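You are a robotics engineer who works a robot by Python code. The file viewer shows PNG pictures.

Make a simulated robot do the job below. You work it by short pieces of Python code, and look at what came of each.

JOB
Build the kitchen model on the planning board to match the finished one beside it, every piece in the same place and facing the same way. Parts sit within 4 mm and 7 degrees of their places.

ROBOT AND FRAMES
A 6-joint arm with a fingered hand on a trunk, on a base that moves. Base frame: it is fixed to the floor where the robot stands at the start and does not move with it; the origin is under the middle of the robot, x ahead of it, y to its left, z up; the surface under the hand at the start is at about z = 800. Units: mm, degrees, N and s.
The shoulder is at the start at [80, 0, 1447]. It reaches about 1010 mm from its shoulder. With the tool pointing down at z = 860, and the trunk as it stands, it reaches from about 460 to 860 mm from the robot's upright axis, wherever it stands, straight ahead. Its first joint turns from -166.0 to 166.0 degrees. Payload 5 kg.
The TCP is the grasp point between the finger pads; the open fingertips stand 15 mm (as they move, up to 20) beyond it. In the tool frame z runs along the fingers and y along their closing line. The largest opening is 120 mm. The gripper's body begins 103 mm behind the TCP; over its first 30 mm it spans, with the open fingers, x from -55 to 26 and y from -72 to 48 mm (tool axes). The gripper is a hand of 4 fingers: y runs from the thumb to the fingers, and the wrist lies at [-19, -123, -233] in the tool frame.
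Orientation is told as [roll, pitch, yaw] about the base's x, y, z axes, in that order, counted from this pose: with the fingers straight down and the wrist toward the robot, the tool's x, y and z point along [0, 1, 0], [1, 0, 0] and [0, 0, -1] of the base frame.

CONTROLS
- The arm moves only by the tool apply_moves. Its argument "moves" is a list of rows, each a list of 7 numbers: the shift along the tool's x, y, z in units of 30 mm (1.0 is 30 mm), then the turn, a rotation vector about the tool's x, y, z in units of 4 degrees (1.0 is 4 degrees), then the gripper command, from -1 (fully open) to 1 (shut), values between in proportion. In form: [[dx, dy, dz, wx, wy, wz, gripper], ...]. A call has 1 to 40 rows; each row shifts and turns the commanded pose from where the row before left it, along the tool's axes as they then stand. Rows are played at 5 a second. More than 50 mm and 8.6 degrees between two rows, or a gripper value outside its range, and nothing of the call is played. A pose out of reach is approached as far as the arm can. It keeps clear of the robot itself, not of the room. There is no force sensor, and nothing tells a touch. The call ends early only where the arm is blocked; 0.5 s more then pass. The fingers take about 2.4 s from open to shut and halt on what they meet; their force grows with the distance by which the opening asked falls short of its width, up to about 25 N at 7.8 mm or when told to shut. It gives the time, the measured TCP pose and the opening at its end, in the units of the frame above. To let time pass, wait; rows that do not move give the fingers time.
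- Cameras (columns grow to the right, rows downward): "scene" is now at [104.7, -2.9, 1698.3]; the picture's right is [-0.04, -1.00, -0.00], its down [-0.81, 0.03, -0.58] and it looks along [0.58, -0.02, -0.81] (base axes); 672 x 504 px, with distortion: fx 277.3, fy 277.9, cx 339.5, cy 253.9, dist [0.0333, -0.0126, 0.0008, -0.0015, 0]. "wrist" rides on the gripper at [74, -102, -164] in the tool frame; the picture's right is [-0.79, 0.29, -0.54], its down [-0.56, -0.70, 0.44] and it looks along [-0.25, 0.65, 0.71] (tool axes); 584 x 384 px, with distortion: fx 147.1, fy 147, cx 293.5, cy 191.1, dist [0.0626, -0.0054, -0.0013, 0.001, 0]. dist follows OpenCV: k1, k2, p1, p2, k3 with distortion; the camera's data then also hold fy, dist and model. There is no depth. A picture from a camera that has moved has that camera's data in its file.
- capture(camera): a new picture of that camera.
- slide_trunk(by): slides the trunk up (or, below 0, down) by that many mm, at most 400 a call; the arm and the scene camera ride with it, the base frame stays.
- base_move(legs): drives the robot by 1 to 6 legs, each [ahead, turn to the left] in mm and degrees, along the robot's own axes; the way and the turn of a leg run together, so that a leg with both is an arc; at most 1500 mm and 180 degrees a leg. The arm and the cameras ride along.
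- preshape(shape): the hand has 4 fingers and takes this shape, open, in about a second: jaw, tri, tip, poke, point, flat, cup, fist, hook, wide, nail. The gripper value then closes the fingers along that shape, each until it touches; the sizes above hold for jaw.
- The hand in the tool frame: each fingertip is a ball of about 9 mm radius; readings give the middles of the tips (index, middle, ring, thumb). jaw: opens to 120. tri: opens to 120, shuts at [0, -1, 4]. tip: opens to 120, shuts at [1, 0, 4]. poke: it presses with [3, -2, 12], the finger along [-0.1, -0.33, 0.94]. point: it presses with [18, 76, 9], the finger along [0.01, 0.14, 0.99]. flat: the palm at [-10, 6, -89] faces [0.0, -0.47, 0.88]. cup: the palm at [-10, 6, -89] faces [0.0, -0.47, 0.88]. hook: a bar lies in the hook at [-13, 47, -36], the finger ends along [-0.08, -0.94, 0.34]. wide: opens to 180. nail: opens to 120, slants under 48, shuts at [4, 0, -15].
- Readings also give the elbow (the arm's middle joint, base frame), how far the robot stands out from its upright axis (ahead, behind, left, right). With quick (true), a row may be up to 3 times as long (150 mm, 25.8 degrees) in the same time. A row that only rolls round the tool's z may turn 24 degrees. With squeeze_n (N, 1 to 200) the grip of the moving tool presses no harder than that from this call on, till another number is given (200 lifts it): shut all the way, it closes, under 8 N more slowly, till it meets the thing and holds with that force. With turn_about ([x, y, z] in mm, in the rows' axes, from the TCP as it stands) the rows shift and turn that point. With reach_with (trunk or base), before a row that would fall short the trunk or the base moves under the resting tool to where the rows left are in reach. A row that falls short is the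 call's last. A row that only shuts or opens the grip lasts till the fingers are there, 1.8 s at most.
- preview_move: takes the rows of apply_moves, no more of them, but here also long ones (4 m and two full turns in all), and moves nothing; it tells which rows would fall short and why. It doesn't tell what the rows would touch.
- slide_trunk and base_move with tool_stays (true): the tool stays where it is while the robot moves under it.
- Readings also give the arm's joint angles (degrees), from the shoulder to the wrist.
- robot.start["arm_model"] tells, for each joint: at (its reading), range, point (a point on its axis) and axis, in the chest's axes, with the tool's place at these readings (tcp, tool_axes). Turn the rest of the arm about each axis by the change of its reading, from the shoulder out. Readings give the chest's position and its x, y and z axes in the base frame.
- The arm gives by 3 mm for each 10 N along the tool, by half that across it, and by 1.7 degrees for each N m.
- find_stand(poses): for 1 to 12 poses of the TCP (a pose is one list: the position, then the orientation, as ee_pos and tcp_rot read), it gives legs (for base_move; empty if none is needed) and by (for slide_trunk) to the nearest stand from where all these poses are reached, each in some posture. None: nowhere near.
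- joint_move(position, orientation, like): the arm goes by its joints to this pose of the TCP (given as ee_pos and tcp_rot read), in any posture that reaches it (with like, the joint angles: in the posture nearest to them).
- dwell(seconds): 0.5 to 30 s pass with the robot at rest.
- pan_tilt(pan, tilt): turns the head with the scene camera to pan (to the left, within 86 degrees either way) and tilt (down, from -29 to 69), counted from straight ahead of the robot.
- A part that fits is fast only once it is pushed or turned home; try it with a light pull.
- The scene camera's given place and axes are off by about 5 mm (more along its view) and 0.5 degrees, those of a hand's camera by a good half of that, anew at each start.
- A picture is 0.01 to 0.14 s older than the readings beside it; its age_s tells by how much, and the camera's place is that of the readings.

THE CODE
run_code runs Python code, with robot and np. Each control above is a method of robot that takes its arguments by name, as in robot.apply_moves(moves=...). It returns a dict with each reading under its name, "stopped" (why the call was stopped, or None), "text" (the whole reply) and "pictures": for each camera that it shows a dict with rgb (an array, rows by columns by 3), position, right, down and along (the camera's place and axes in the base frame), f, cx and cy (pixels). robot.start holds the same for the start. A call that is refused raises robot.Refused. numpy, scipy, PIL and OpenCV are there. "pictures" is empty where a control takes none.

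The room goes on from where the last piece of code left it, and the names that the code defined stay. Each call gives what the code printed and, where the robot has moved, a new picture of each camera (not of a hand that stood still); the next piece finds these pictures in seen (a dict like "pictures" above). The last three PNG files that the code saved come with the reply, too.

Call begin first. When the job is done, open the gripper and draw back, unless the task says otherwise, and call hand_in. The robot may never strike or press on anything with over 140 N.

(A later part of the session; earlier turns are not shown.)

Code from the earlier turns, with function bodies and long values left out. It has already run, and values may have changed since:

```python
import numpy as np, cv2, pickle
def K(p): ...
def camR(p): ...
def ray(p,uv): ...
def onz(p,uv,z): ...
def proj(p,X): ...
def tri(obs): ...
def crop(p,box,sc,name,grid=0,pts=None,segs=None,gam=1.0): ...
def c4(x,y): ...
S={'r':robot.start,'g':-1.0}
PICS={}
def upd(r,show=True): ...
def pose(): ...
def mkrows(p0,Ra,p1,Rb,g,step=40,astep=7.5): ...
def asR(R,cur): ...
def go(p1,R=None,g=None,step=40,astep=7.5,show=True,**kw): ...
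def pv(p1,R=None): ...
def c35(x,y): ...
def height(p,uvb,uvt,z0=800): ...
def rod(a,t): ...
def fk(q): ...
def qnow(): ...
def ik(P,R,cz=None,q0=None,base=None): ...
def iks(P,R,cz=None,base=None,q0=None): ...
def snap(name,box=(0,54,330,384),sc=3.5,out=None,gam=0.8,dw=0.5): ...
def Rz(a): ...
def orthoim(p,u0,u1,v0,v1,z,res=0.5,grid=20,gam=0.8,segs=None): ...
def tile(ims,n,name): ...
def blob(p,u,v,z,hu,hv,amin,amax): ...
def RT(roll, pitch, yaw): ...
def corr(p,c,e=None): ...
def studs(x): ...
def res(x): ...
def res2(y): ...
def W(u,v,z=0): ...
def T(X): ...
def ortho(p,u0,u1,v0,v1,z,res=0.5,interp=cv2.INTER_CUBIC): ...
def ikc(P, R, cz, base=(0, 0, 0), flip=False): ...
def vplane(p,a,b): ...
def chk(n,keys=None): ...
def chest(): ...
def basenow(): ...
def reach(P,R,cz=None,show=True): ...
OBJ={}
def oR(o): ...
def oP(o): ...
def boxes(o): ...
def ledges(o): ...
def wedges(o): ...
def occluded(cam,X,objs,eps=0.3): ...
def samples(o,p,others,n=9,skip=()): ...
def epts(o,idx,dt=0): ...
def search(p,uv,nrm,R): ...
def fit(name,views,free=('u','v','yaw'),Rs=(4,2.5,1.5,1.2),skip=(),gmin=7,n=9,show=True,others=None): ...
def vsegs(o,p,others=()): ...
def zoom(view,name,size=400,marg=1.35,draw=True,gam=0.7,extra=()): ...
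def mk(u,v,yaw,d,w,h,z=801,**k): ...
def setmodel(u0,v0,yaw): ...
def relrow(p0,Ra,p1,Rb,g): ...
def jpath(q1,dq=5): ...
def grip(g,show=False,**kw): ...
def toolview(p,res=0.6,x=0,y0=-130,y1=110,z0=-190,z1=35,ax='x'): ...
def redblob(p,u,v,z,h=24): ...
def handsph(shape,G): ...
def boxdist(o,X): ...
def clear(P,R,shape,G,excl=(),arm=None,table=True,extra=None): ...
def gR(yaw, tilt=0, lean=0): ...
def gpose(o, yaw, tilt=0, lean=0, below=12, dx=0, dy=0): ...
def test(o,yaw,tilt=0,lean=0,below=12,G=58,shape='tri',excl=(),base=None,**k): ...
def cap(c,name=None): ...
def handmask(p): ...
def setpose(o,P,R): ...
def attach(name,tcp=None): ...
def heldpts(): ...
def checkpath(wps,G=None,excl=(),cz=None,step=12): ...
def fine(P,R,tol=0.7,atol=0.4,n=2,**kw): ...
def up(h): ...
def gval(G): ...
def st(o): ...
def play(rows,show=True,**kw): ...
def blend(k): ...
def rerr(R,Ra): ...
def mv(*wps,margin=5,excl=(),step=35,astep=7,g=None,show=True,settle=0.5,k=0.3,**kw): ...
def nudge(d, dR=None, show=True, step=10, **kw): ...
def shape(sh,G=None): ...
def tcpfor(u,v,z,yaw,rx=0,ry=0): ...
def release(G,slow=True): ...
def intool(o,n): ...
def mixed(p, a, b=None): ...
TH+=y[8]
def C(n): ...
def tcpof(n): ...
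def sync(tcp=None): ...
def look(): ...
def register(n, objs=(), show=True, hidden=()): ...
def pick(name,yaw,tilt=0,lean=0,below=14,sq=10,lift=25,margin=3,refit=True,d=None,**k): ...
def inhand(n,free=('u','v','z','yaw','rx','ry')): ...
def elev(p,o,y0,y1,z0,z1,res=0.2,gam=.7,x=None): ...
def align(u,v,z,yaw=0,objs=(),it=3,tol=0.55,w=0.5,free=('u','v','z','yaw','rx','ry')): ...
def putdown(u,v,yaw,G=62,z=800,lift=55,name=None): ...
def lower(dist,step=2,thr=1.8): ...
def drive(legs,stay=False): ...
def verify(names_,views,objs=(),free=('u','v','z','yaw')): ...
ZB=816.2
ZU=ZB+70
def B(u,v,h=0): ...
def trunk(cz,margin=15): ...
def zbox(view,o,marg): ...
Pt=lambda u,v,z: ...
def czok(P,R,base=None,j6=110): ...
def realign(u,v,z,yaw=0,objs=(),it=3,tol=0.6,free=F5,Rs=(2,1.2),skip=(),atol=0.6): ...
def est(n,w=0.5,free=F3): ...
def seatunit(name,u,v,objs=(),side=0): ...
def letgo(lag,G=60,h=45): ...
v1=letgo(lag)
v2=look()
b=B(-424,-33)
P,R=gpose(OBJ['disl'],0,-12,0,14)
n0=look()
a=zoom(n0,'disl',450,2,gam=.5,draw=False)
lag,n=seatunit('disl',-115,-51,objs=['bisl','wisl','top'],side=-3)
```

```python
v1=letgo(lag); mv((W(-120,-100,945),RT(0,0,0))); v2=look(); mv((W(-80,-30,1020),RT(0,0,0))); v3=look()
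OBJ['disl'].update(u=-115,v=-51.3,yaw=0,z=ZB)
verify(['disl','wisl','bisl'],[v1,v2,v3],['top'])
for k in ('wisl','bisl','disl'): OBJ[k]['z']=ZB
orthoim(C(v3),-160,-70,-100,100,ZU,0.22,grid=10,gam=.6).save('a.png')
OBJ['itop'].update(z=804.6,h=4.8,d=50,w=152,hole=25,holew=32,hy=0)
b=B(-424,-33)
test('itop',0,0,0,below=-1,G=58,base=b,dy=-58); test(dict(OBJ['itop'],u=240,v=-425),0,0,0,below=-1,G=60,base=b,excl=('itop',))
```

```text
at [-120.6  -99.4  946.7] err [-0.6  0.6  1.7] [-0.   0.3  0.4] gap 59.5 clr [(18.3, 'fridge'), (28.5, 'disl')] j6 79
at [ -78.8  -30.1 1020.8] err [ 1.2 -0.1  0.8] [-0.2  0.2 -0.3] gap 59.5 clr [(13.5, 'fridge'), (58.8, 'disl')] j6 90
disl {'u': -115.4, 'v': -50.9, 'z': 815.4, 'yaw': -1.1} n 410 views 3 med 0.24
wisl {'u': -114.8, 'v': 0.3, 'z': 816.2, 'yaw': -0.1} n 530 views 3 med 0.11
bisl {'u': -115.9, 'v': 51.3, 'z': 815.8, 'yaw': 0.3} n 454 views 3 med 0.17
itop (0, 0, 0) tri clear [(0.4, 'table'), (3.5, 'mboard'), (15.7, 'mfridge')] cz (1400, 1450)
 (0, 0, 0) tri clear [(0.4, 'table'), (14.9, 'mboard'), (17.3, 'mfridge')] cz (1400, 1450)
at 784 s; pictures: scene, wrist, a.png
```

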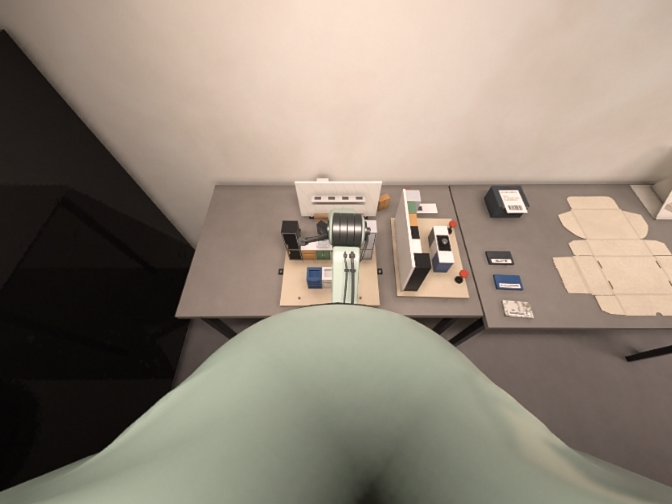

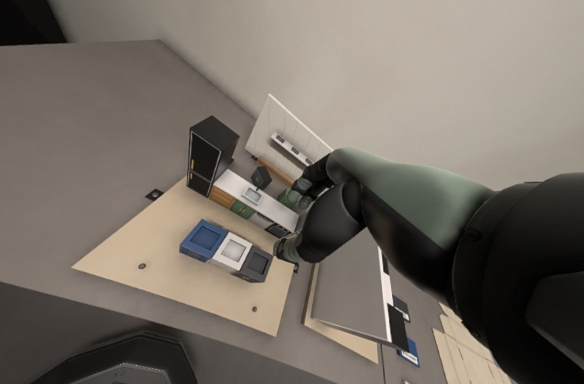

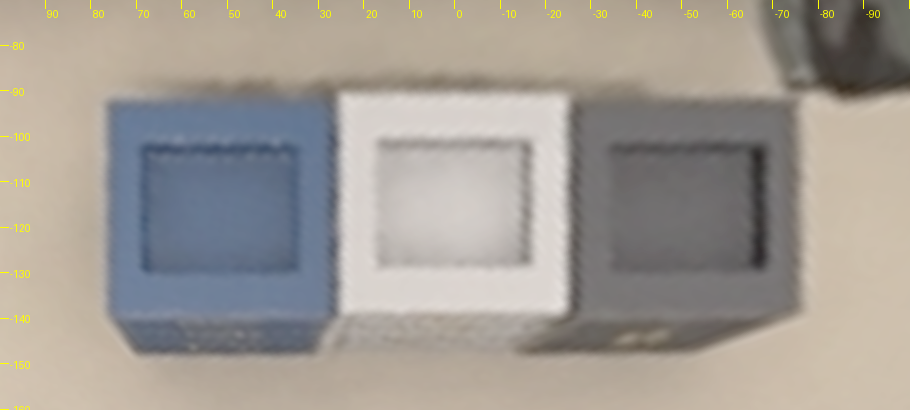

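```python
import inspect,glob
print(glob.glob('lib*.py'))
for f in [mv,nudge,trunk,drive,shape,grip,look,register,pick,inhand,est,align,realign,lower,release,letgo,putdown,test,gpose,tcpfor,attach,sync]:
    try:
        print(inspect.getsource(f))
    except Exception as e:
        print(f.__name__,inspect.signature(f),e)
print(pose())
```

```text
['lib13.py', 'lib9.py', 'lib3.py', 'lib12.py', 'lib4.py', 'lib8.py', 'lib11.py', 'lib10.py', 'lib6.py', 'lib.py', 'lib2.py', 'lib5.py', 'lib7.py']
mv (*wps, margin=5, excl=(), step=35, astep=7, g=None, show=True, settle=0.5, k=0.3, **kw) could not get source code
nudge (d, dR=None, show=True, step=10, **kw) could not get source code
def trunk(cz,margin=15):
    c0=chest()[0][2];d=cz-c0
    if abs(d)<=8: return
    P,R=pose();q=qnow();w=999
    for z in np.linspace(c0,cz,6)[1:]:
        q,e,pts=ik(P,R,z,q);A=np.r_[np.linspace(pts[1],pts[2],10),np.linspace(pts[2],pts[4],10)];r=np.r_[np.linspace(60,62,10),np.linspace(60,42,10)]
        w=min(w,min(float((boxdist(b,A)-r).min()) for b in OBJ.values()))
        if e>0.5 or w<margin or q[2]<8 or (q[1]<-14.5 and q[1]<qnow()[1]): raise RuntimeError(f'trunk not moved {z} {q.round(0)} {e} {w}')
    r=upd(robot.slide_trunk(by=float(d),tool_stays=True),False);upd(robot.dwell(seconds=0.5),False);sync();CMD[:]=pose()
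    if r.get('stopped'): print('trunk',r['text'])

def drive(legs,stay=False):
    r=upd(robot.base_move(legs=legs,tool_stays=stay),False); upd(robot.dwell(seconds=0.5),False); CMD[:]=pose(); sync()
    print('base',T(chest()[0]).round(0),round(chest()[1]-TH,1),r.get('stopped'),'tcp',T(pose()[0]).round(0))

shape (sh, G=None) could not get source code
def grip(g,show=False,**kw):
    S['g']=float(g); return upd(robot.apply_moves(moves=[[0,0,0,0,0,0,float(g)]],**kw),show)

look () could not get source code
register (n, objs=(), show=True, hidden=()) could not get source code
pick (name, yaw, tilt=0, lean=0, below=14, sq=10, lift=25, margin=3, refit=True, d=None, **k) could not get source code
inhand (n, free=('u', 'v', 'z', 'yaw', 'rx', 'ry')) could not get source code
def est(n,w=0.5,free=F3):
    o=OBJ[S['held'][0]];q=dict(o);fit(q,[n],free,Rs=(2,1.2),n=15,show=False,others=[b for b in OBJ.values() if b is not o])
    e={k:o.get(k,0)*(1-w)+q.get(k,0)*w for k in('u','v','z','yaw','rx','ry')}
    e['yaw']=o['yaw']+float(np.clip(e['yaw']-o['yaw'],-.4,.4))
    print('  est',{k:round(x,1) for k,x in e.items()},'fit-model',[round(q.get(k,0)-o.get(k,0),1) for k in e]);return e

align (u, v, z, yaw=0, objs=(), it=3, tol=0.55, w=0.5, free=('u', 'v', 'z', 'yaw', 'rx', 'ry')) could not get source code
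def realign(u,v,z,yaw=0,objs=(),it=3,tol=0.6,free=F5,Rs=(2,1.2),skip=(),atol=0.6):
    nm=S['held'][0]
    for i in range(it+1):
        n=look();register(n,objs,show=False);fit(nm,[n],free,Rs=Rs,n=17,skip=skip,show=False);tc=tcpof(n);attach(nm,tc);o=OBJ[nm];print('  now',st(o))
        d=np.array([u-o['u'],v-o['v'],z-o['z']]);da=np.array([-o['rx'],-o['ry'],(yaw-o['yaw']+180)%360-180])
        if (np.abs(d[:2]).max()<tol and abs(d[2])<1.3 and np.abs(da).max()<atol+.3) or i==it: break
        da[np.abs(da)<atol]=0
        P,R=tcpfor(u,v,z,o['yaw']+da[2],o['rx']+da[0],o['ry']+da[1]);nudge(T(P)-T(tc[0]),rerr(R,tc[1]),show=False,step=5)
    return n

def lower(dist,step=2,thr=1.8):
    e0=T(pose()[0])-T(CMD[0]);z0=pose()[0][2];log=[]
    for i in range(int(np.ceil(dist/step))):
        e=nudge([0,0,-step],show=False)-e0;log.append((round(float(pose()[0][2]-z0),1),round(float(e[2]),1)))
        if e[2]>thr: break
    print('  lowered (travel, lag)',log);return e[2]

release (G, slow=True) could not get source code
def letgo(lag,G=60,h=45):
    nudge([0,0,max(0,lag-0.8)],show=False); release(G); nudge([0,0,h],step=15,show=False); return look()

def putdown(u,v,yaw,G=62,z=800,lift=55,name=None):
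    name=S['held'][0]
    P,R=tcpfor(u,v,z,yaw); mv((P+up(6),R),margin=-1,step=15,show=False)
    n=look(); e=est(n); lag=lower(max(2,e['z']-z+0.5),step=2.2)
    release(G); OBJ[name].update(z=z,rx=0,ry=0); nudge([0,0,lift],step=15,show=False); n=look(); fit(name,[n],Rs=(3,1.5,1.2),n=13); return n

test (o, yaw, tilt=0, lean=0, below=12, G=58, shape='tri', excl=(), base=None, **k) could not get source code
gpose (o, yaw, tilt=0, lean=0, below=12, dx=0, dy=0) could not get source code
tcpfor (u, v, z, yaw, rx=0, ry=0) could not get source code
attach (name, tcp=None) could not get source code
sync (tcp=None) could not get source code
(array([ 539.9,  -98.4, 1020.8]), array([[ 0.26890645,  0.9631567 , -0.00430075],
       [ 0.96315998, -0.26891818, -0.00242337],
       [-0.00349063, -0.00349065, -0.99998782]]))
at 784 s; pictures: none, as the robot has not moved
```

```python
p=cap('scene','s800');crop(p,(100,60,620,440),2.2,'a.png')
n=look();crop(PICS[n],(0,0,584,384),1.8,'b.png')
print(S['r']['text'])
```

```text
t: 783.7
ee_pos: [539.9, -98.4, 1020.8]
tcp_rot: [-0.2, 0.2, -15.6]
finger_gap: 59.5
shape: tri
fingertips: [[10.3, 38.8, 5.2], [-11.3, 39.6, 5.2], [-32.2, -8.5, -65.7], [0.7, -41.4, 4.7]]
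joint angles: [2.7, 3.0, 0.0, 124.6, 1.3, -90.8, -1.9]
elbow: [138.0, 3.3, 1075.9]
trunk travel left (down, up): [-759.0, 81.0]
robot x, y, heading: [2.5, 47.2, -15.4]
stands out: [635.0, 296.0, 338.0, 338.0]
chest position: [4.2, 44.7, 1481.0]
chest axes: [[0.965, -0.2622, -0.0003], [0.2622, 0.965, -0.0002], [0.0003, 0.0001, 1.0]]
head pan, tilt: [-0.1, 59.9]
at 784 s; pictures: a.png, b.png
```

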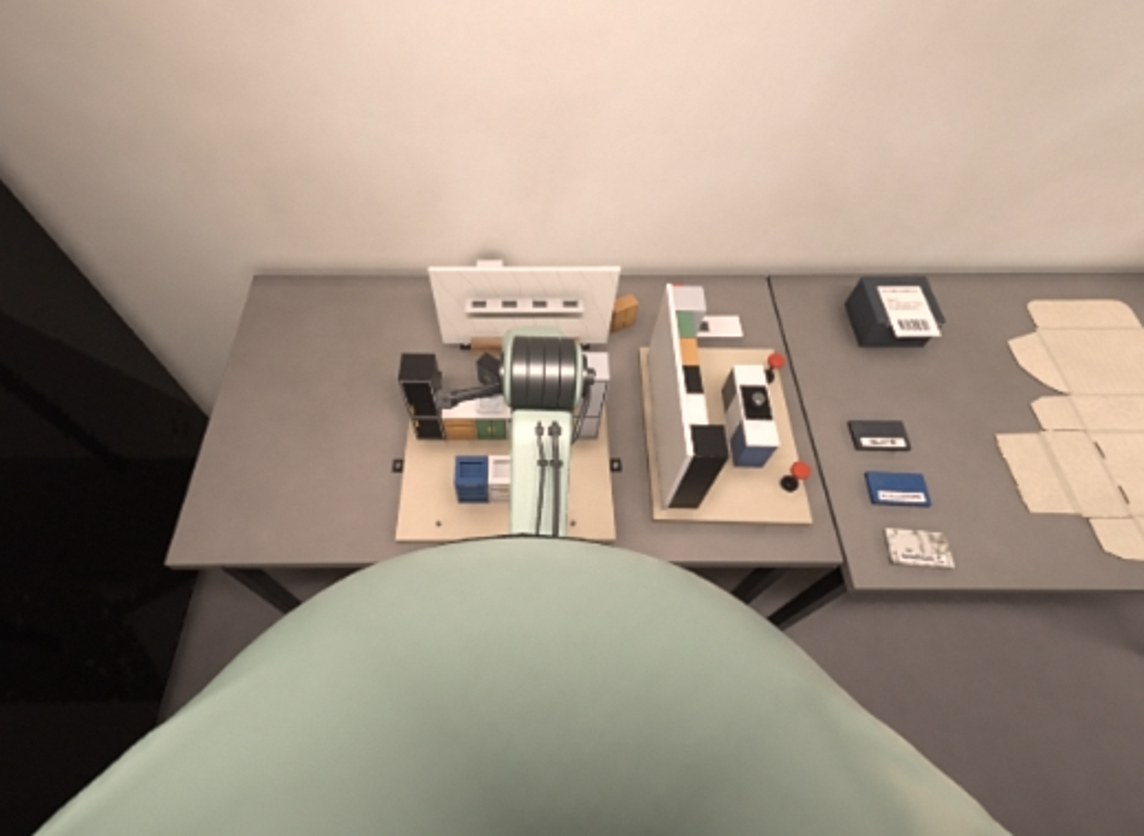

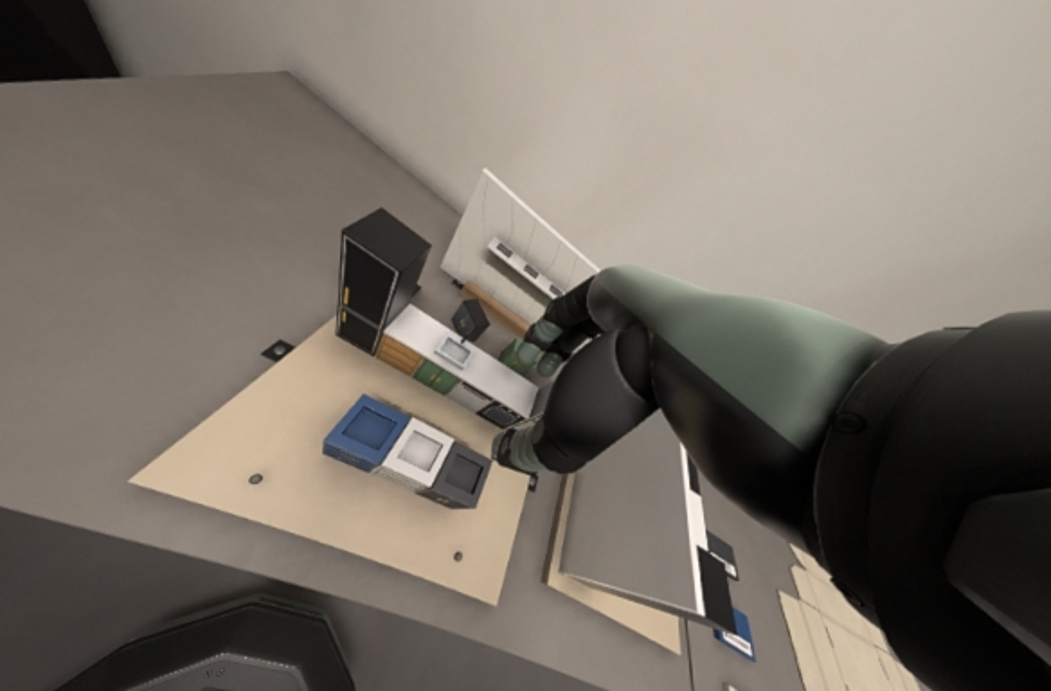

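```python
mv((W(-40,-30,1085),RT(0,0,0)))
trunk(1540)
print(S['r']['joint angles'],S['r']['elbow'])
drive([[210,0]])
print(S['r']['joint angles'])
for dy in(-58,-50,-40,-30,0):
    test('itop',0,0,0,below=-0.5,G=58,dy=dy)
```

```text
at [ -40.   -30.4 1084.3] err [ 0.  -0.4 -0.7] [-0.1  0.1 -0.3] gap 59.5 clr [(60.7, 'fridge'), (98.1, 'sink')] j6 100
[2.5, 8.6, 0.0, 119.3, 1.1, -91.1, -1.7] [174.4, -5.4, 1140.5]
base [-422.  -34. 1538.] -0.1 None tcp [ 171.  -31. 1084.]
[2.5, 8.7, 0.0, 119.3, 1.1, -91.2, -1.7]
itop (0, 0, 0) tri clear [(-0.1, 'table'), (3.3, 'mboard'), (15.7, 'mfridge')] cz (1450, 1450)
itop (0, 0, 0) tri clear [(-0.1, 'table'), (3.1, 'mboard'), (7.7, 'mfridge')] cz (1450, 1500)
itop (0, 0, 0) tri clear [(-2.3, 'mfridge'), (-0.1, 'table'), (2.8, 'mboard')] cz (1450, 1500)
itop (0, 0, 0) tri clear [(-12.3, 'mfridge'), (-0.1, 'table'), (2.5, 'mboard')] cz (1450, 1500)
itop (0, 0, 0) tri clear [(-33.1, 'mfridge'), (-0.1, 'table'), (0.2, 'mcabs')] cz (1450, 1500)
at 790 s; pictures: scene, wrist
```

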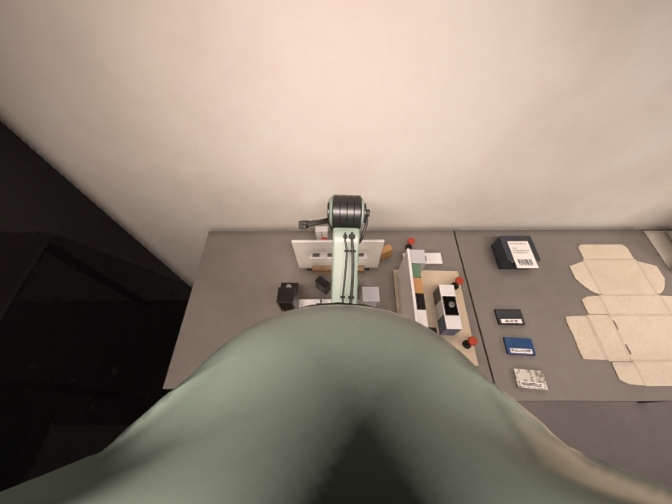

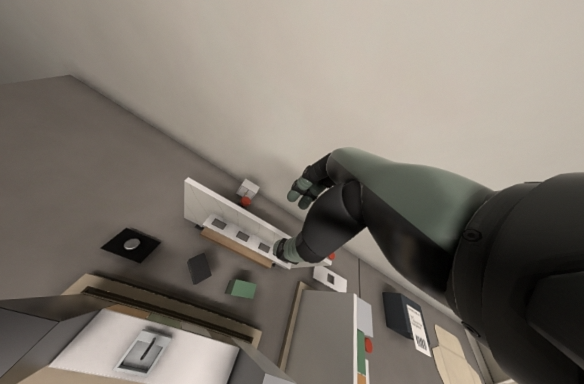

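```python
grip(gval(58))
mv((W(215,-430,1084),RT(0,0,0)))
n1=look()
mv(W(222,-430,960))
trunk(1470)
n2=look()
mv(W(225,-428,875))
n3=look()
fit('itop',[n2,n3],('u','v','yaw'),Rs=(3,2,1.2),n=13)
print(n1,n2,n3,S['r']['joint angles'])
tile([zoom(n2,'itop',500),zoom(n3,'itop',500),orthoim(C(n3),140,320,-480,-270,809.4,0.42),orthoim(C(n2),140,320,-480,-270,809.4,0.42)],2,'a.png')
```

```text
at [ 213.1 -431.3 1087. ] err [-1.9 -1.3  3. ] [-0.2  0.1  0.1] gap 57.9 clr [(70.4, 'mwall'), (70.6, 'wall')] j6 91
at [ 221.2 -430.8  960.8] err [-0.8 -0.8  0.8] [-0.1  0.1  0.1] gap 57.9 clr [(66.7, 'room'), (99.1, 'mfridge')] j6 82
at [ 224.5 -428.6  876.2] err [-0.5 -0.6  1.2] [-0.   0.   0.1] gap 57.9 clr [(42.6, 'mfridge'), (49.9, 'mboard')] j6 73
itop {'u': 224.6, 'v': -365.3, 'yaw': 0.3} n 233 views 2 med 0.26
w256 w257 w258 [42.8, 35.9, 0.0, 51.6, 27.5, -61.7, -50.6]
at 799 s; pictures: scene, wrist, a.png
```

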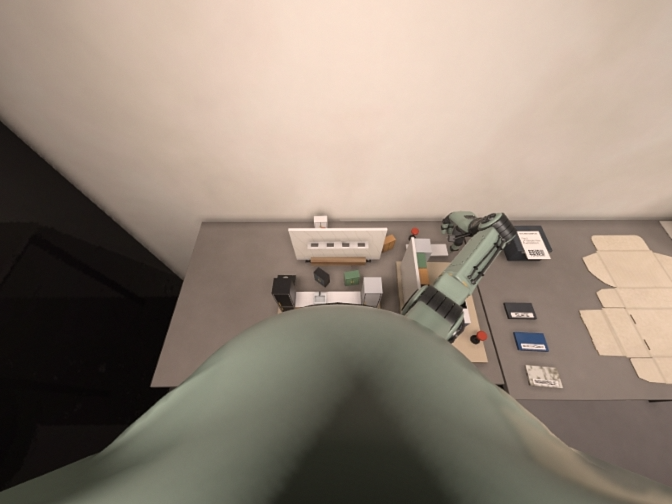

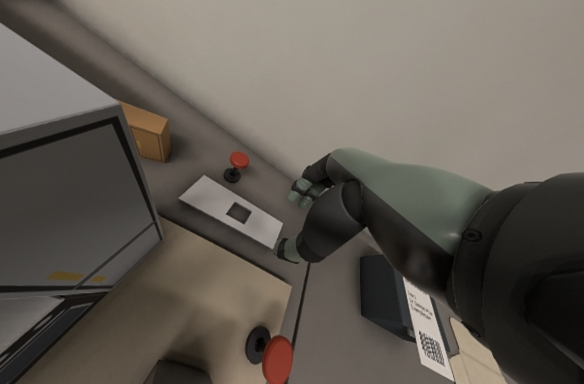

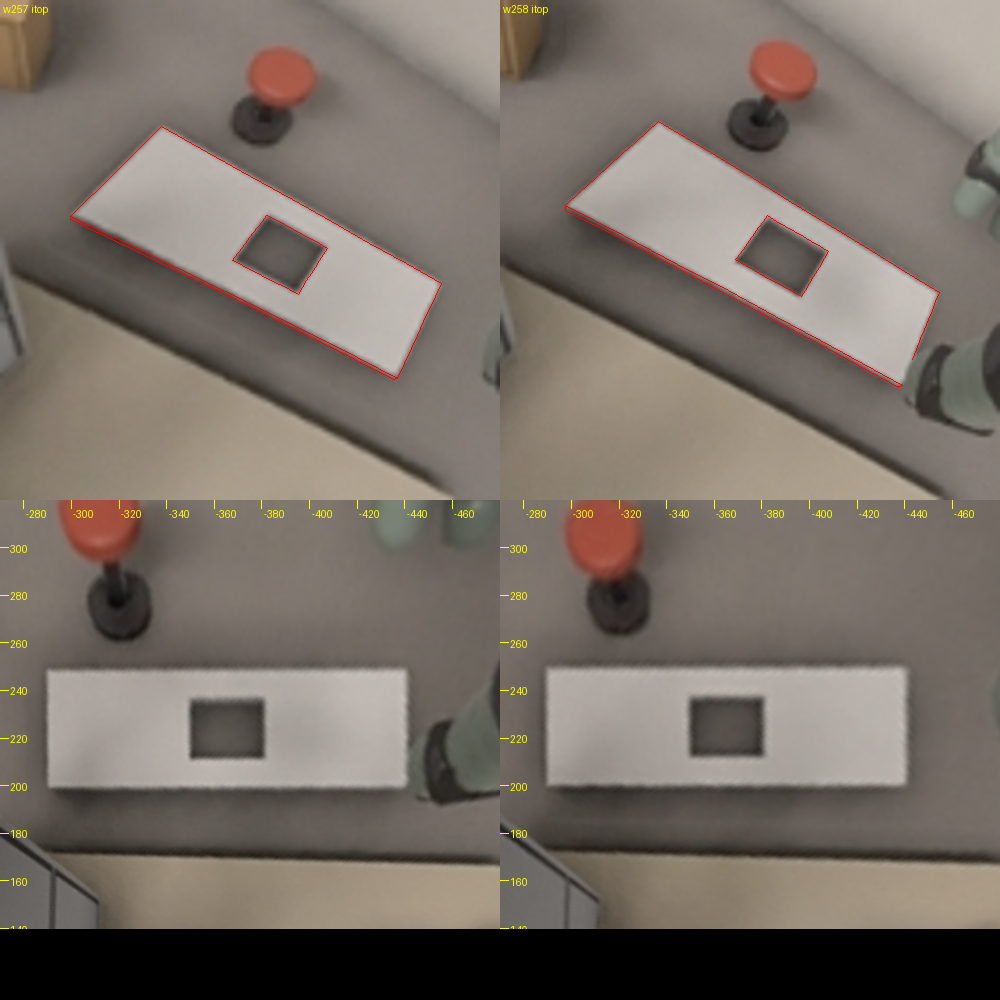

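```python
o=OBJ['itop']
mv(W(225.6,-422,826),margin=2,step=15,excl=('itop',))
n=look();fit('itop',[n],('u','v','yaw'),Rs=(2,1.2),n=13)
print(T(pose()[0]),T(tcpof(n)[0]))
tc=T(tcpof(n)[0]); 
nudge([o['u']+1-tc[0],0,-(tc[2]-819)],step=4)
for i in range(3):
    z=pose()[0][2]
    if z<815.6: break
    nudge([0,0,-min(2.2,z-815)],step=2)
n=look();print(T(tcpof(n)[0]))
zoom(n,'itop',700).save('a.png')
```

```text
at [ 225.7 -422.2  827.4] err [ 0.1 -0.2  1.4] [-0.   0.   0.1] gap 57.9 clr [(11.2, 'mboard'), (11.3, 'table')] j6 60
itop {'u': 225.6, 'v': -365.2, 'yaw': 0.0} n 99 views 1 med 0.14
[ 225.73824514 -422.20708806  827.4       ] [ 224.88744273 -422.02403925  828.42034164]
nudge [ 228.1 -422.1  818.5] err [ 0.8 -0.   1.5] [-0. -0.  0.] gap 57.9
nudge [ 227.2 -421.1  815.5] err [-0.1  1.   0.7] [-0. -0.  0.] gap 57.9
[ 226.67132297 -421.71396993  816.03758916]
at 803 s; pictures: scene, wrist, a.png
```

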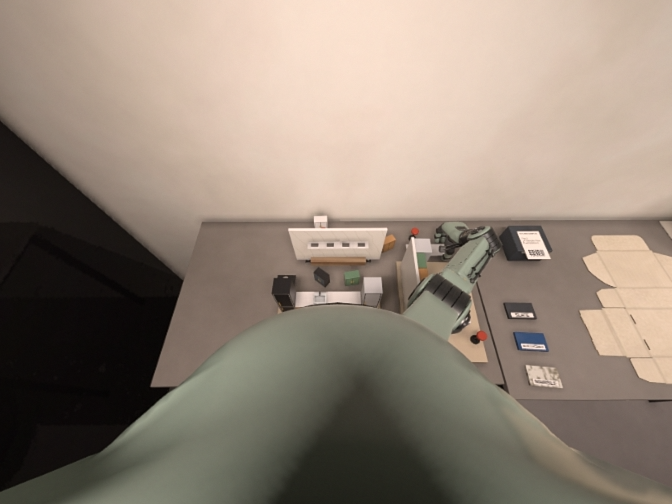

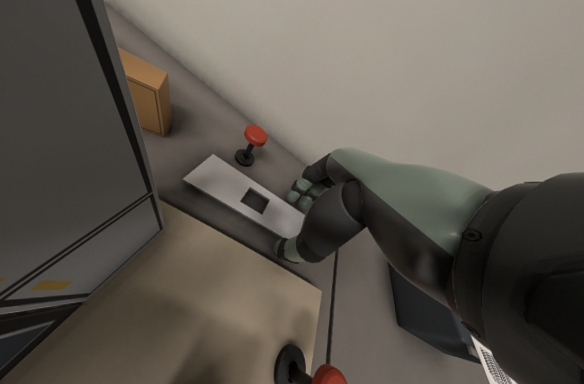

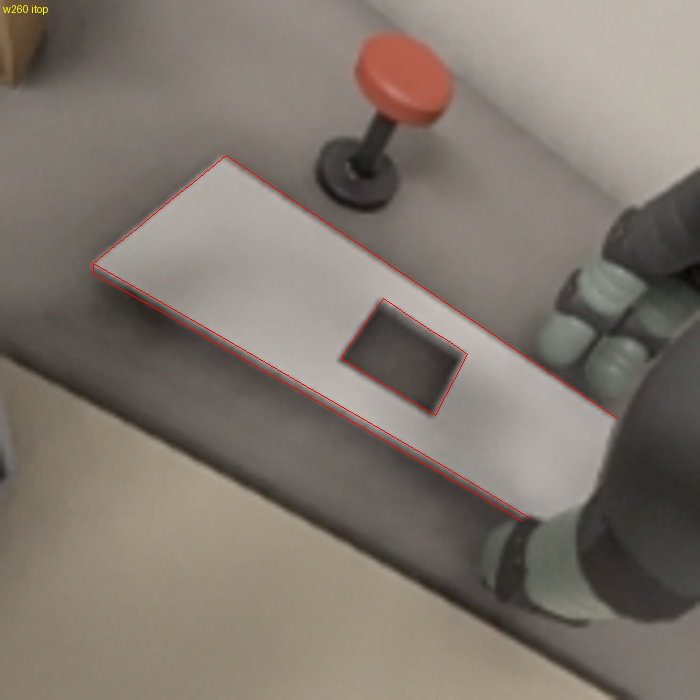

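```python
nudge([0,0,-0.9],step=2)
grip(1,squeeze_n=8);upd(robot.dwell(seconds=0.6),False)
n=look();fit('itop',[n],('u','v','yaw'),Rs=(2,1.2),n=13)
print(S['r']['finger_gap'],S['r']['fingertips'],T(tcpof(n)[0]))
zoom(n,'itop',700).save('a.png')
```

```text
nudge [ 227.3 -421.2  814.9] err [-0.   0.9  1. ] [ 0.  -0.1  0. ] gap 57.9
itop {'u': 226.1, 'v': -364.9, 'yaw': 1.0} n 90 views 1 med 0.15
44.6 [[10.6, 30.9, 4.9], [-10.8, 31.2, 4.2], [-33.1, -8.3, -68.7], [0.1, -32.7, 3.1]] [ 227.32300194 -422.05707282  815.89142684]
at 805 s; pictures: scene, wrist, a.png
```

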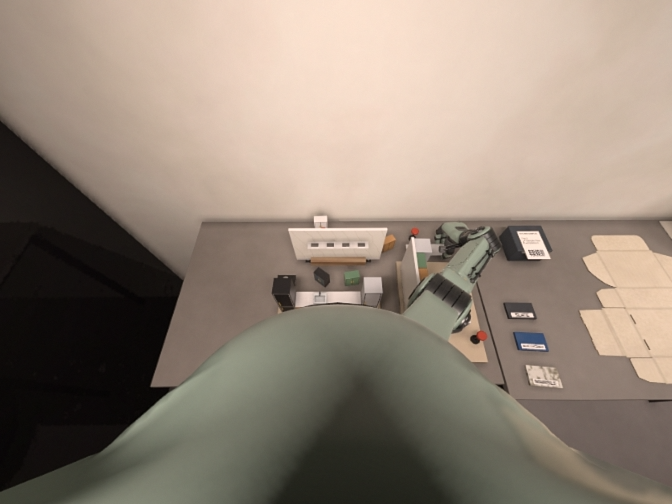

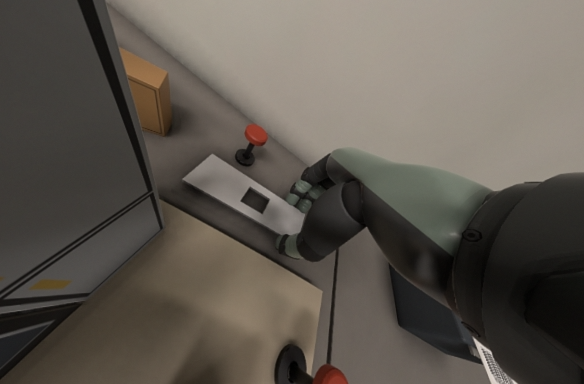

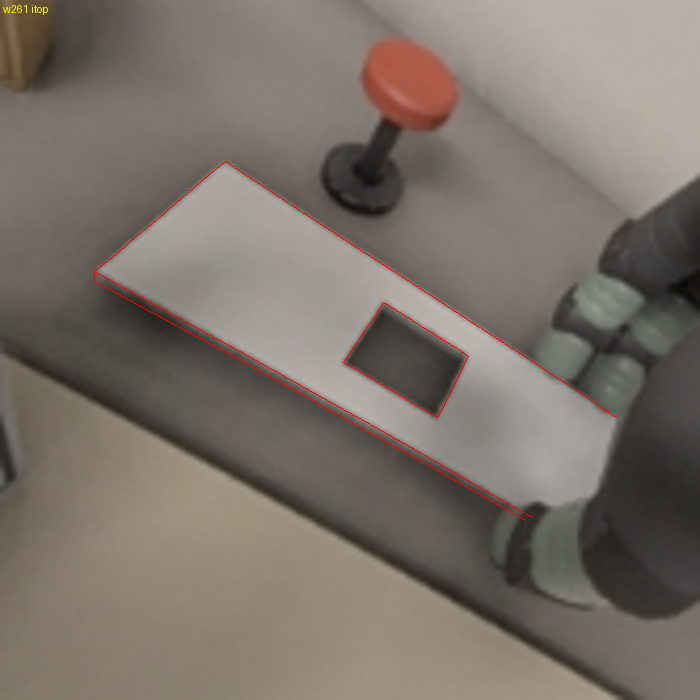

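```python
print(T(onz(C(n),[(336,262),(331,330)],800)).round(0))
attach('itop',tcpof(n))
nudge([0,0,2.0],step=2)
nudge([6,-55,0],step=8)
n=look();q=inhand(n)
zoom(n,'itop',700).save('a.png')
```

```text
[[ 215. -522.  800.]
 [ 138. -523.  800.]]
nudge [ 227.2 -421.4  815.7] err [-0.2  0.7 -0.2] [-0. -0.  0.] gap 43.7
!! t: 807.8
ee_pos: [725.7, -581.5, 817.0]
tcp_rot: [-0.3, 0.2, -15.2]
finger_gap: 43.7
shape: tri
fingertips: [[10.6, 30.9, 4.9], [-10.9, 30.3, 5.3], [-32.8, -4.5, -77.5], [0.9, -33.7, 3.8]]
joint angles: [43.9, 49.1, 0.0, 15.2, 37.8, -42.6, -67.5]
elbow: [453.3, -318.3, 1234.4]
out of reach, approached as far as the arm can: row 4 (row 4: the arm is stretched; short by 7.0 mm and 0.0 degrees)
joints allow a turn about the tool's z of: [90.0, 0.0]
trunk travel left (down, up): [-749.0, 91.0]
robot x, y, heading: [207.4, -14.2, -15.3]
stands out: [727.0, 296.0, 338.0, 491.0]
chest position: [207.4, -10.1, 1469.5]
chest axes: [[0.9642, -0.2651, 0.0001], [0.2651, 0.9642, 0.0], [-0.0001, 0.0, 1.0]]
head pan, tilt: [-0.1, 59.9]
nudge [ 228.  -446.9  816.8] err [-5.3 30.2  0.9] [-0.1 -0.   0. ] gap 43.7
held model {'u': 227.1, 'v': -389.0, 'z': 806.1, 'yaw': 1.0, 'rx': -0.0, 'ry': 0.0} fit {'u': 227.8, 'v': -389.2, 'z': 804.0, 'yaw': 1.3, 'rx': 0.0, 'ry': -0.8}
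at 808 s; pictures: scene, wrist, a.png
```

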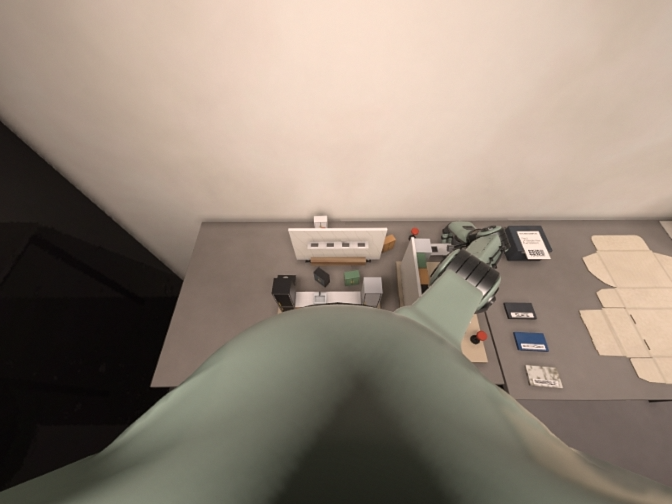

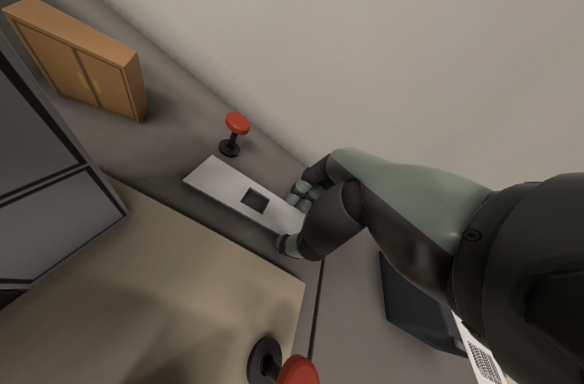

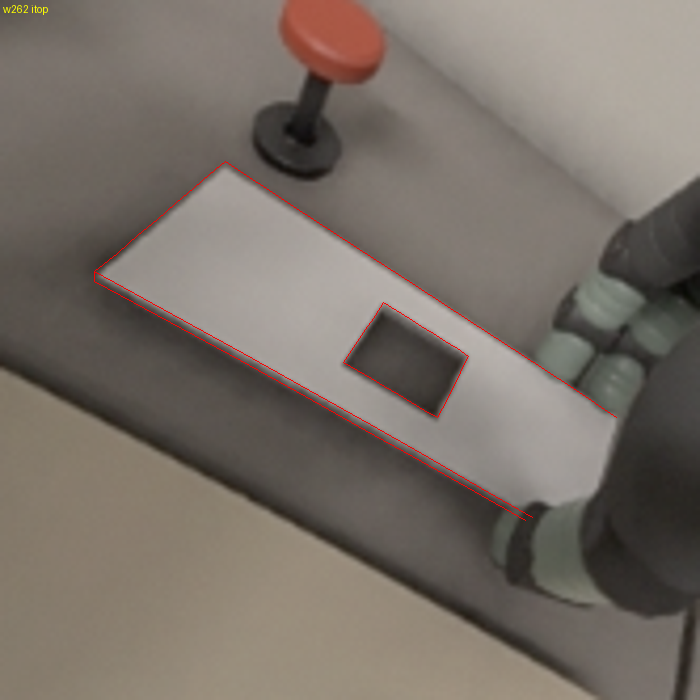

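```python
nudge([-2,6,7],step=4)
n=look();q=inhand(n)
for cz in (1380,1400,1420,1440):
    q_,e,pts=ik(W(233,-478,816),RT(0,0,0),cz);A=np.r_[np.linspace(pts[1],pts[2],10),np.linspace(pts[2],pts[4],10)];r=np.r_[np.linspace(60,62,10),np.linspace(60,42,10)]
    print(cz,q_.round(0),round(e,1),min((round(float((boxdist(b,A)-r).min())),k) for k,b in OBJ.items()))
zoom(n,'itop',700).save('a.png')
```

```text
nudge [ 225.7 -439.1  824.5] err [-0.3  1.9  0.5] [-0.  0. -0.] gap 43.9
held model {'u': 224.9, 'v': -382.7, 'z': 813.0, 'yaw': 1.0, 'rx': -0.0, 'ry': 0.0} fit {'u': 225.1, 'v': -383.2, 'z': 809.0, 'yaw': 2.3, 'rx': 1.1, 'ry': -2.0}
1380 [ 46.  45.  40.  30. -61. -55.] 0.0 (56, 'mwall')
1400 [ 46.  46.  34.  31. -56. -58.] 0.0 (79, 'mcabs')
1420 [ 46.  50.  23.  34. -50. -63.] 0.0 (106, 'mcabs')
1440 [ 46.  53.  12.  38. -44. -69.] 5.6 (125, 'mfridge')
at 810 s; pictures: scene, wrist, a.png
```

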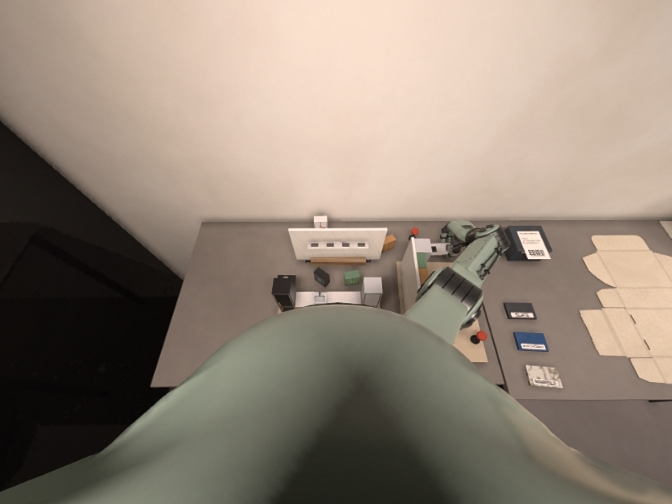

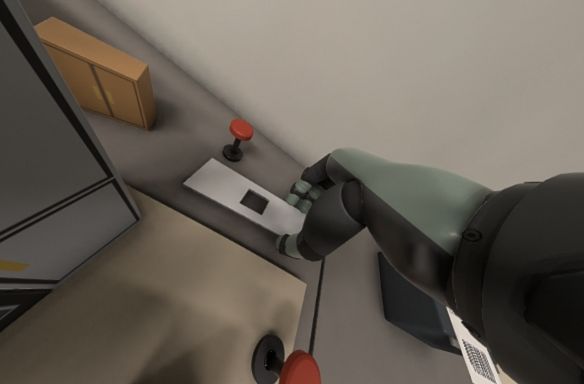

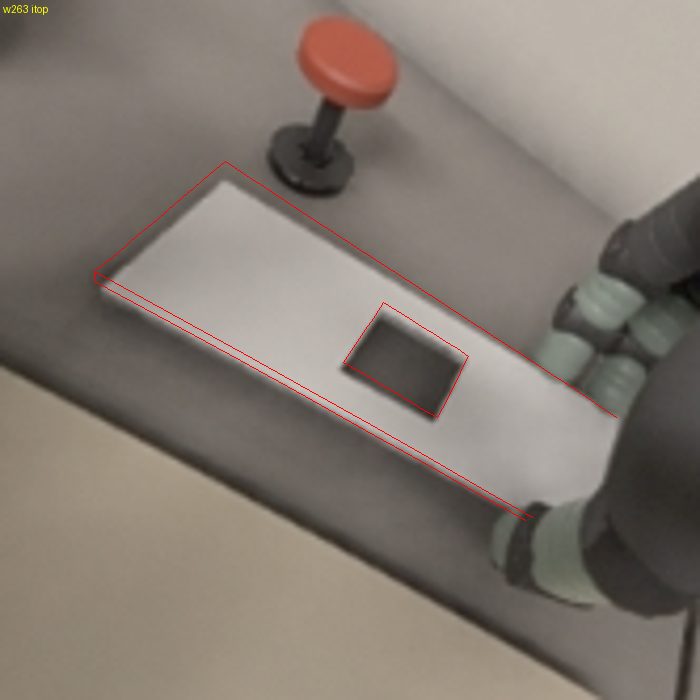

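```python
trunk(1400)
P=T(pose()[0]);print(P)
nudge([0,0,818-P[2]],step=3)
nudge([230-P[0],-478-P[1],0],step=8)
z=pose()[0][2];nudge([0,0,815.3-z],step=2)
release(58)
OBJ['itop'].update(z=804.6,rx=0,ry=0)
nudge([0,0,14],step=7)
n=look();fit('itop',[n],Rs=(3,2,1.2),n=13)
test('itop',0,0,0,below=-0.5,G=58)
zoom(n,'itop',700).save('a.png')
```

```text
[ 226.49275068 -439.72995088  823.9       ]
nudge [ 226.6 -439.7  819. ] err [0.1 0.  1. ] [ 0.1  0.  -0. ] gap 43.5
nudge [ 230.  -479.8  817.9] err [ 0.  -1.8 -0.1] [ 0.1  0.  -0. ] gap 43.3
nudge [ 228.9 -478.4  815.4] err [-1.1 -0.4 -0. ] [ 0.1  0.  -0. ] gap 43.4
nudge [ 230.7 -477.8  829.6] err [0.7 0.2 0.2] [ 0.2  0.1 -0. ] gap 57.9
itop {'u': 227.8, 'v': -422.0, 'yaw': 0.8} n 102 views 1 med 0.18
itop (0, 0, 0) tri clear [(-0.1, 'table'), (5.6, 'mboard'), (15.9, 'mfridge')] cz (1400, 1450)
at 820 s; pictures: scene, wrist, a.png
```

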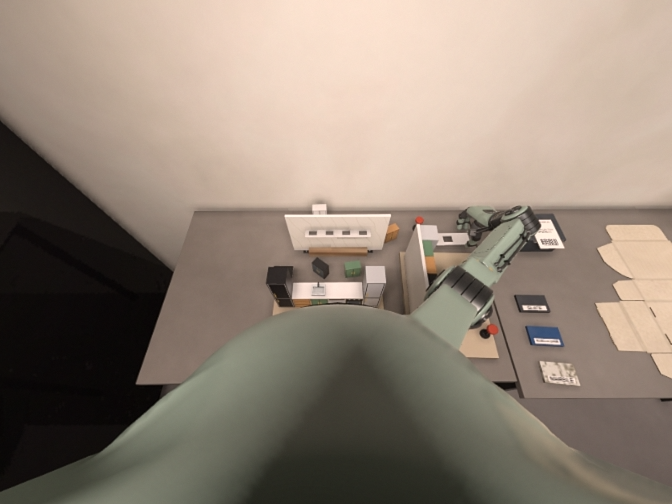

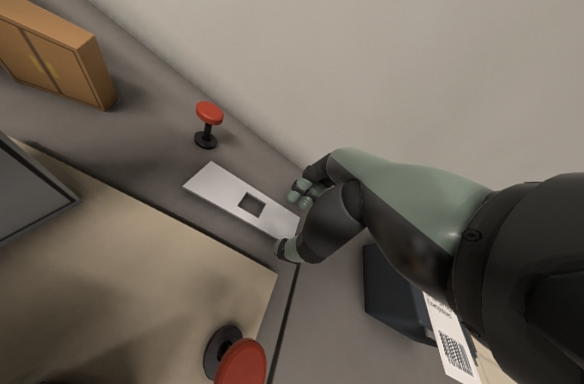

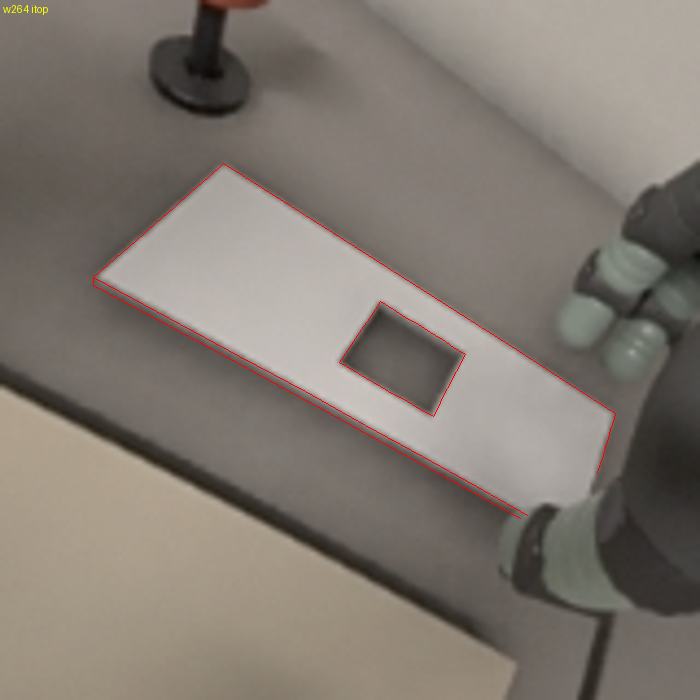

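```python
o=OBJ['itop']
mv((W(o['u']+1,o['v'],828),RT(0,0,0.8)),margin=2,step=12,excl=('itop',))
n=look();fit('itop',[n],('u','v','yaw'),Rs=(2,1.2),n=13)
tc=T(tcpof(n)[0]);print(tc)
nudge([o['u']+1-tc[0],o['v']-tc[1],-(pose()[0][2]-818)],step=4)
for i in range(3):
    z=pose()[0][2]
    if z<815.3: break
    nudge([0,0,-min(2.2,z-814.8)],step=2)
grip(1,squeeze_n=8);upd(robot.dwell(seconds=0.6),False)
n=look();fit('itop',[n],('u','v','yaw'),Rs=(2,1.2),n=13);attach('itop',tcpof(n))
print(S['r']['finger_gap'],S['r']['fingertips'],T(tcpof(n)[0]))
if S['r']['finger_gap']>41:
    nudge([0,0,16],step=5)
    n=look();q=inhand(n)
zoom(n,'itop',700).save('a.png')
```

```text
at [ 229.2 -422.2  828.5] err [ 0.4 -0.2  0.5] [ 0.3  0.2 -0.3] gap 57.9 clr [(13.5, 'table'), (14.8, 'mboard')] j6 65
itop {'u': 229.8, 'v': -421.5, 'yaw': 0.7} n 79 views 1 med 0.12
[ 229.47334043 -422.21983958  829.49019815]
nudge [ 230.1 -422.6  817.2] err [-0.1 -1.3 -0.4] [ 0.2  0.1 -0.2] gap 57.9
nudge [ 230.7 -422.8  815.4] err [ 0.5 -1.5 -0. ] [ 0.2  0.1 -0.2] gap 57.9
nudge [ 230.7 -422.8  815.4] err [ 0.5 -1.5  0.6] [ 0.2  0.1 -0.2] gap 57.9
nudge [ 230.8 -422.5  814.8] err [ 0.6 -1.2  0.6] [ 0.2 -0.2 -0.2] gap 58.7
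itop {'u': 228.5, 'v': -420.6, 'yaw': 1.1} n 61 views 1 med 0.07
43.4 [[10.6, 29.1, 4.8], [-10.6, 29.1, 4.7], [-33.2, -7.8, -71.2], [-0.1, -35.1, 4.4]] [ 229.94979364 -420.80215102  815.34267048]
nudge [ 230.9 -423.1  830.5] err [ 0.7 -1.8  0.3] [ 0.1 -0.2 -0.2] gap 43.5
held model {'u': 229.1, 'v': -423.0, 'z': 819.5, 'yaw': 1.1, 'rx': -0.1, 'ry': -0.1} fit {'u': 228.8, 'v': -422.9, 'z': 819.8, 'yaw': 0.8, 'rx': 0.4, 'ry': 0.4}
at 831 s; pictures: scene, wrist, a.png
```

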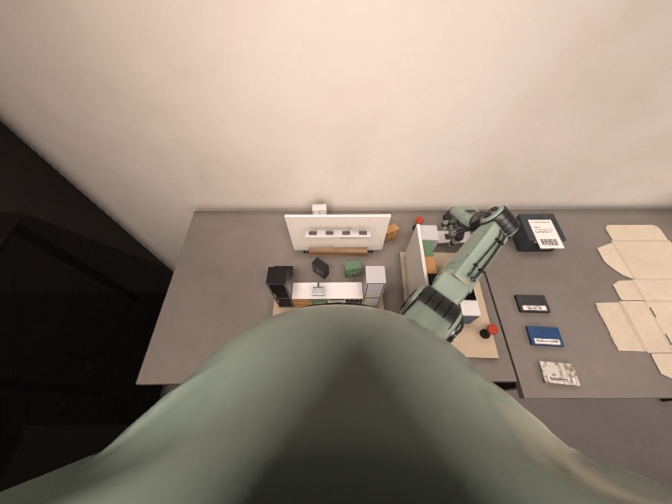

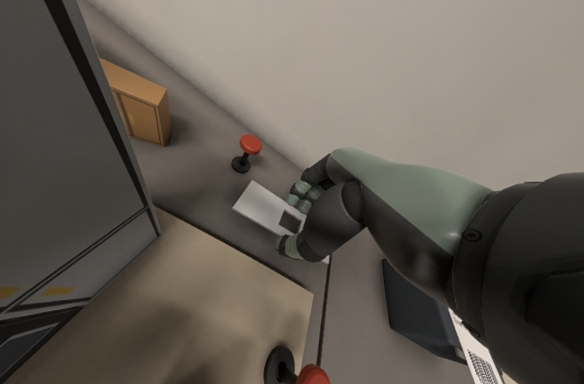

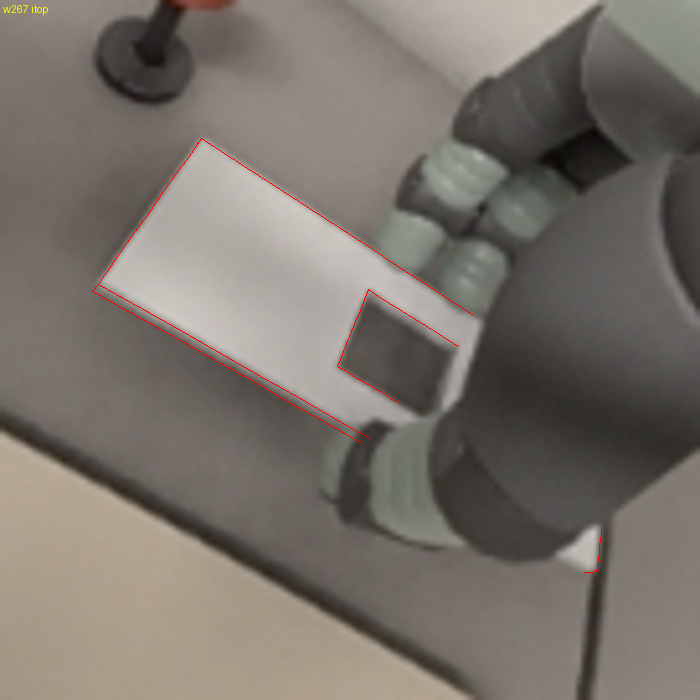

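```python
mv(W(228,-435,900),step=15,margin=4)
mv(W(215,-430,1000),step=20)
trunk(1540)
mv(W(205,-420,1070),step=20)
n=look();q=inhand(n)
mv((W(171,0,1075),RT(0,0,0)),step=22)
n=look();q=inhand(n)
print(S['r']['joint angles'])
drive([[-210,0]])
n=look();q=inhand(n)
```

```text
at [ 229.  -435.9  899.4] err [ 1.  -0.9 -0.6] [ 0.1 -0.2 -0.2] gap 43.5 clr [(23.2, 'mfridge'), (23.3, 'st2')] j6 75
at [ 216.  -430.6 1000.6] err [ 1.  -0.6  0.6] [ 0.1 -0.1 -0.1] gap 43.5 clr [(42.1, 'mwall'), (51.4, 'mtall')] j6 90
at [ 204.4 -418.6 1069.3] err [-0.6  1.4 -0.7] [0.  0.  0.1] gap 43.4 clr [(53.5, 'mfridge'), (80.1, 'room')] j6 83
held model {'u': 203.8, 'v': -418.5, 'z': 1058.8, 'yaw': 1.0, 'rx': -0.1, 'ry': -0.1} fit {'u': 203.4, 'v': -418.6, 'z': 1058.4, 'yaw': 1.0, 'rx': -1.1, 'ry': -1.8}
at [ 170.9    1.5 1072.4] err [-0.1  1.5 -2.6] [ 0.  -0.1  0.3] gap 42.4 clr [(57.7, 'mwall'), (57.8, 'wall')] j6 89
held model {'u': 169.6, 'v': 1.0, 'z': 1062.5, 'yaw': 0.9, 'rx': -0.3, 'ry': -0.2} fit {'u': 169.6, 'v': 0.8, 'z': 1060.8, 'yaw': 1.6, 'rx': 1.2, 'ry': -0.8}
[-2.1, 7.5, 0.0, 118.1, -0.9, -88.5, 1.4]
base [-634.  -33. 1538.] -0.1 None tcp [ -40.    1. 1074.]
held model {'u': -40.8, 'v': 1.0, 'z': 1063.7, 'yaw': 0.9, 'rx': -0.3, 'ry': -0.2} fit {'u': -40.5, 'v': 0.7, 'z': 1062.8, 'yaw': 1.0, 'rx': -1.4, 'ry': -3.9}
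at 847 s; pictures: scene, wrist
```

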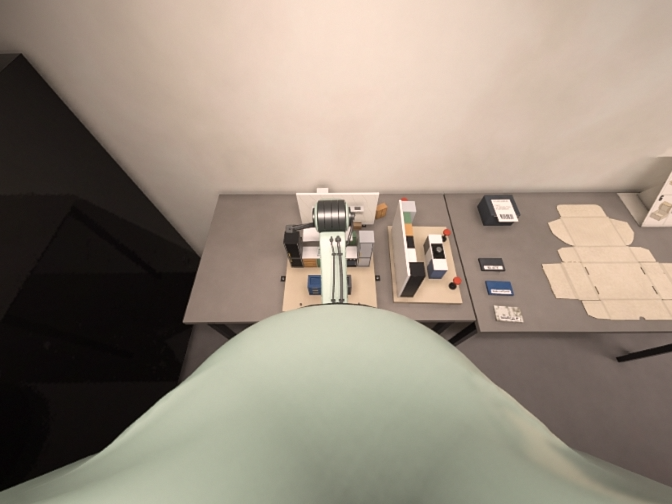

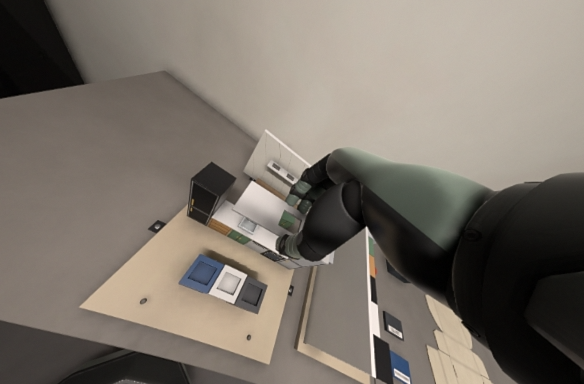

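```python
P,R=tcpfor(-115.4,0.2,ZU+22,0)
mv((W(-100,0,1000),R),step=20)
trunk(1480)
mv((P,R),step=15)
n=look();register(n,['bisl','top','tall']);q=inhand(n)
print(S['r']['joint angles'])
tile([zoom(n,'itop',600,marg=1.7,extra=('bisl',)),zoom(n,'itop',600,marg=1.7,draw=False)],2,'a.png')
```

```text
at [ -99.4    1.1 1000.6] err [0.6 1.1 0.6] [ 0.3  0.1 -0.1] gap 41.9 clr [(46.3, 'tall'), (47.0, 'fridge')] j6 87
at [-112.5    0.2  918. ] err [ 1.4  0.1 -0.9] [-0.2  0.2 -0.1] gap 41.9 clr [(18.9, 'wisl'), (22.0, 'bisl')] j6 85
reg w271 ['s0', 's1'] 91 [-0.3 -0.3  0.6] [ 0.    0.04 -0.1 ]
held model {'u': -114.0, 'v': -0.6, 'z': 908.7, 'yaw': -0.0, 'rx': -0.2, 'ry': 0.1} fit {'u': -113.2, 'v': -1.1, 'z': 907.3, 'yaw': 0.5, 'rx': -1.6, 'ry': -5.2}
[-2.6, -7.5, 0.0, 117.4, -1.9, -73.0, 3.2]
at 853 s; pictures: scene, wrist, a.png
```

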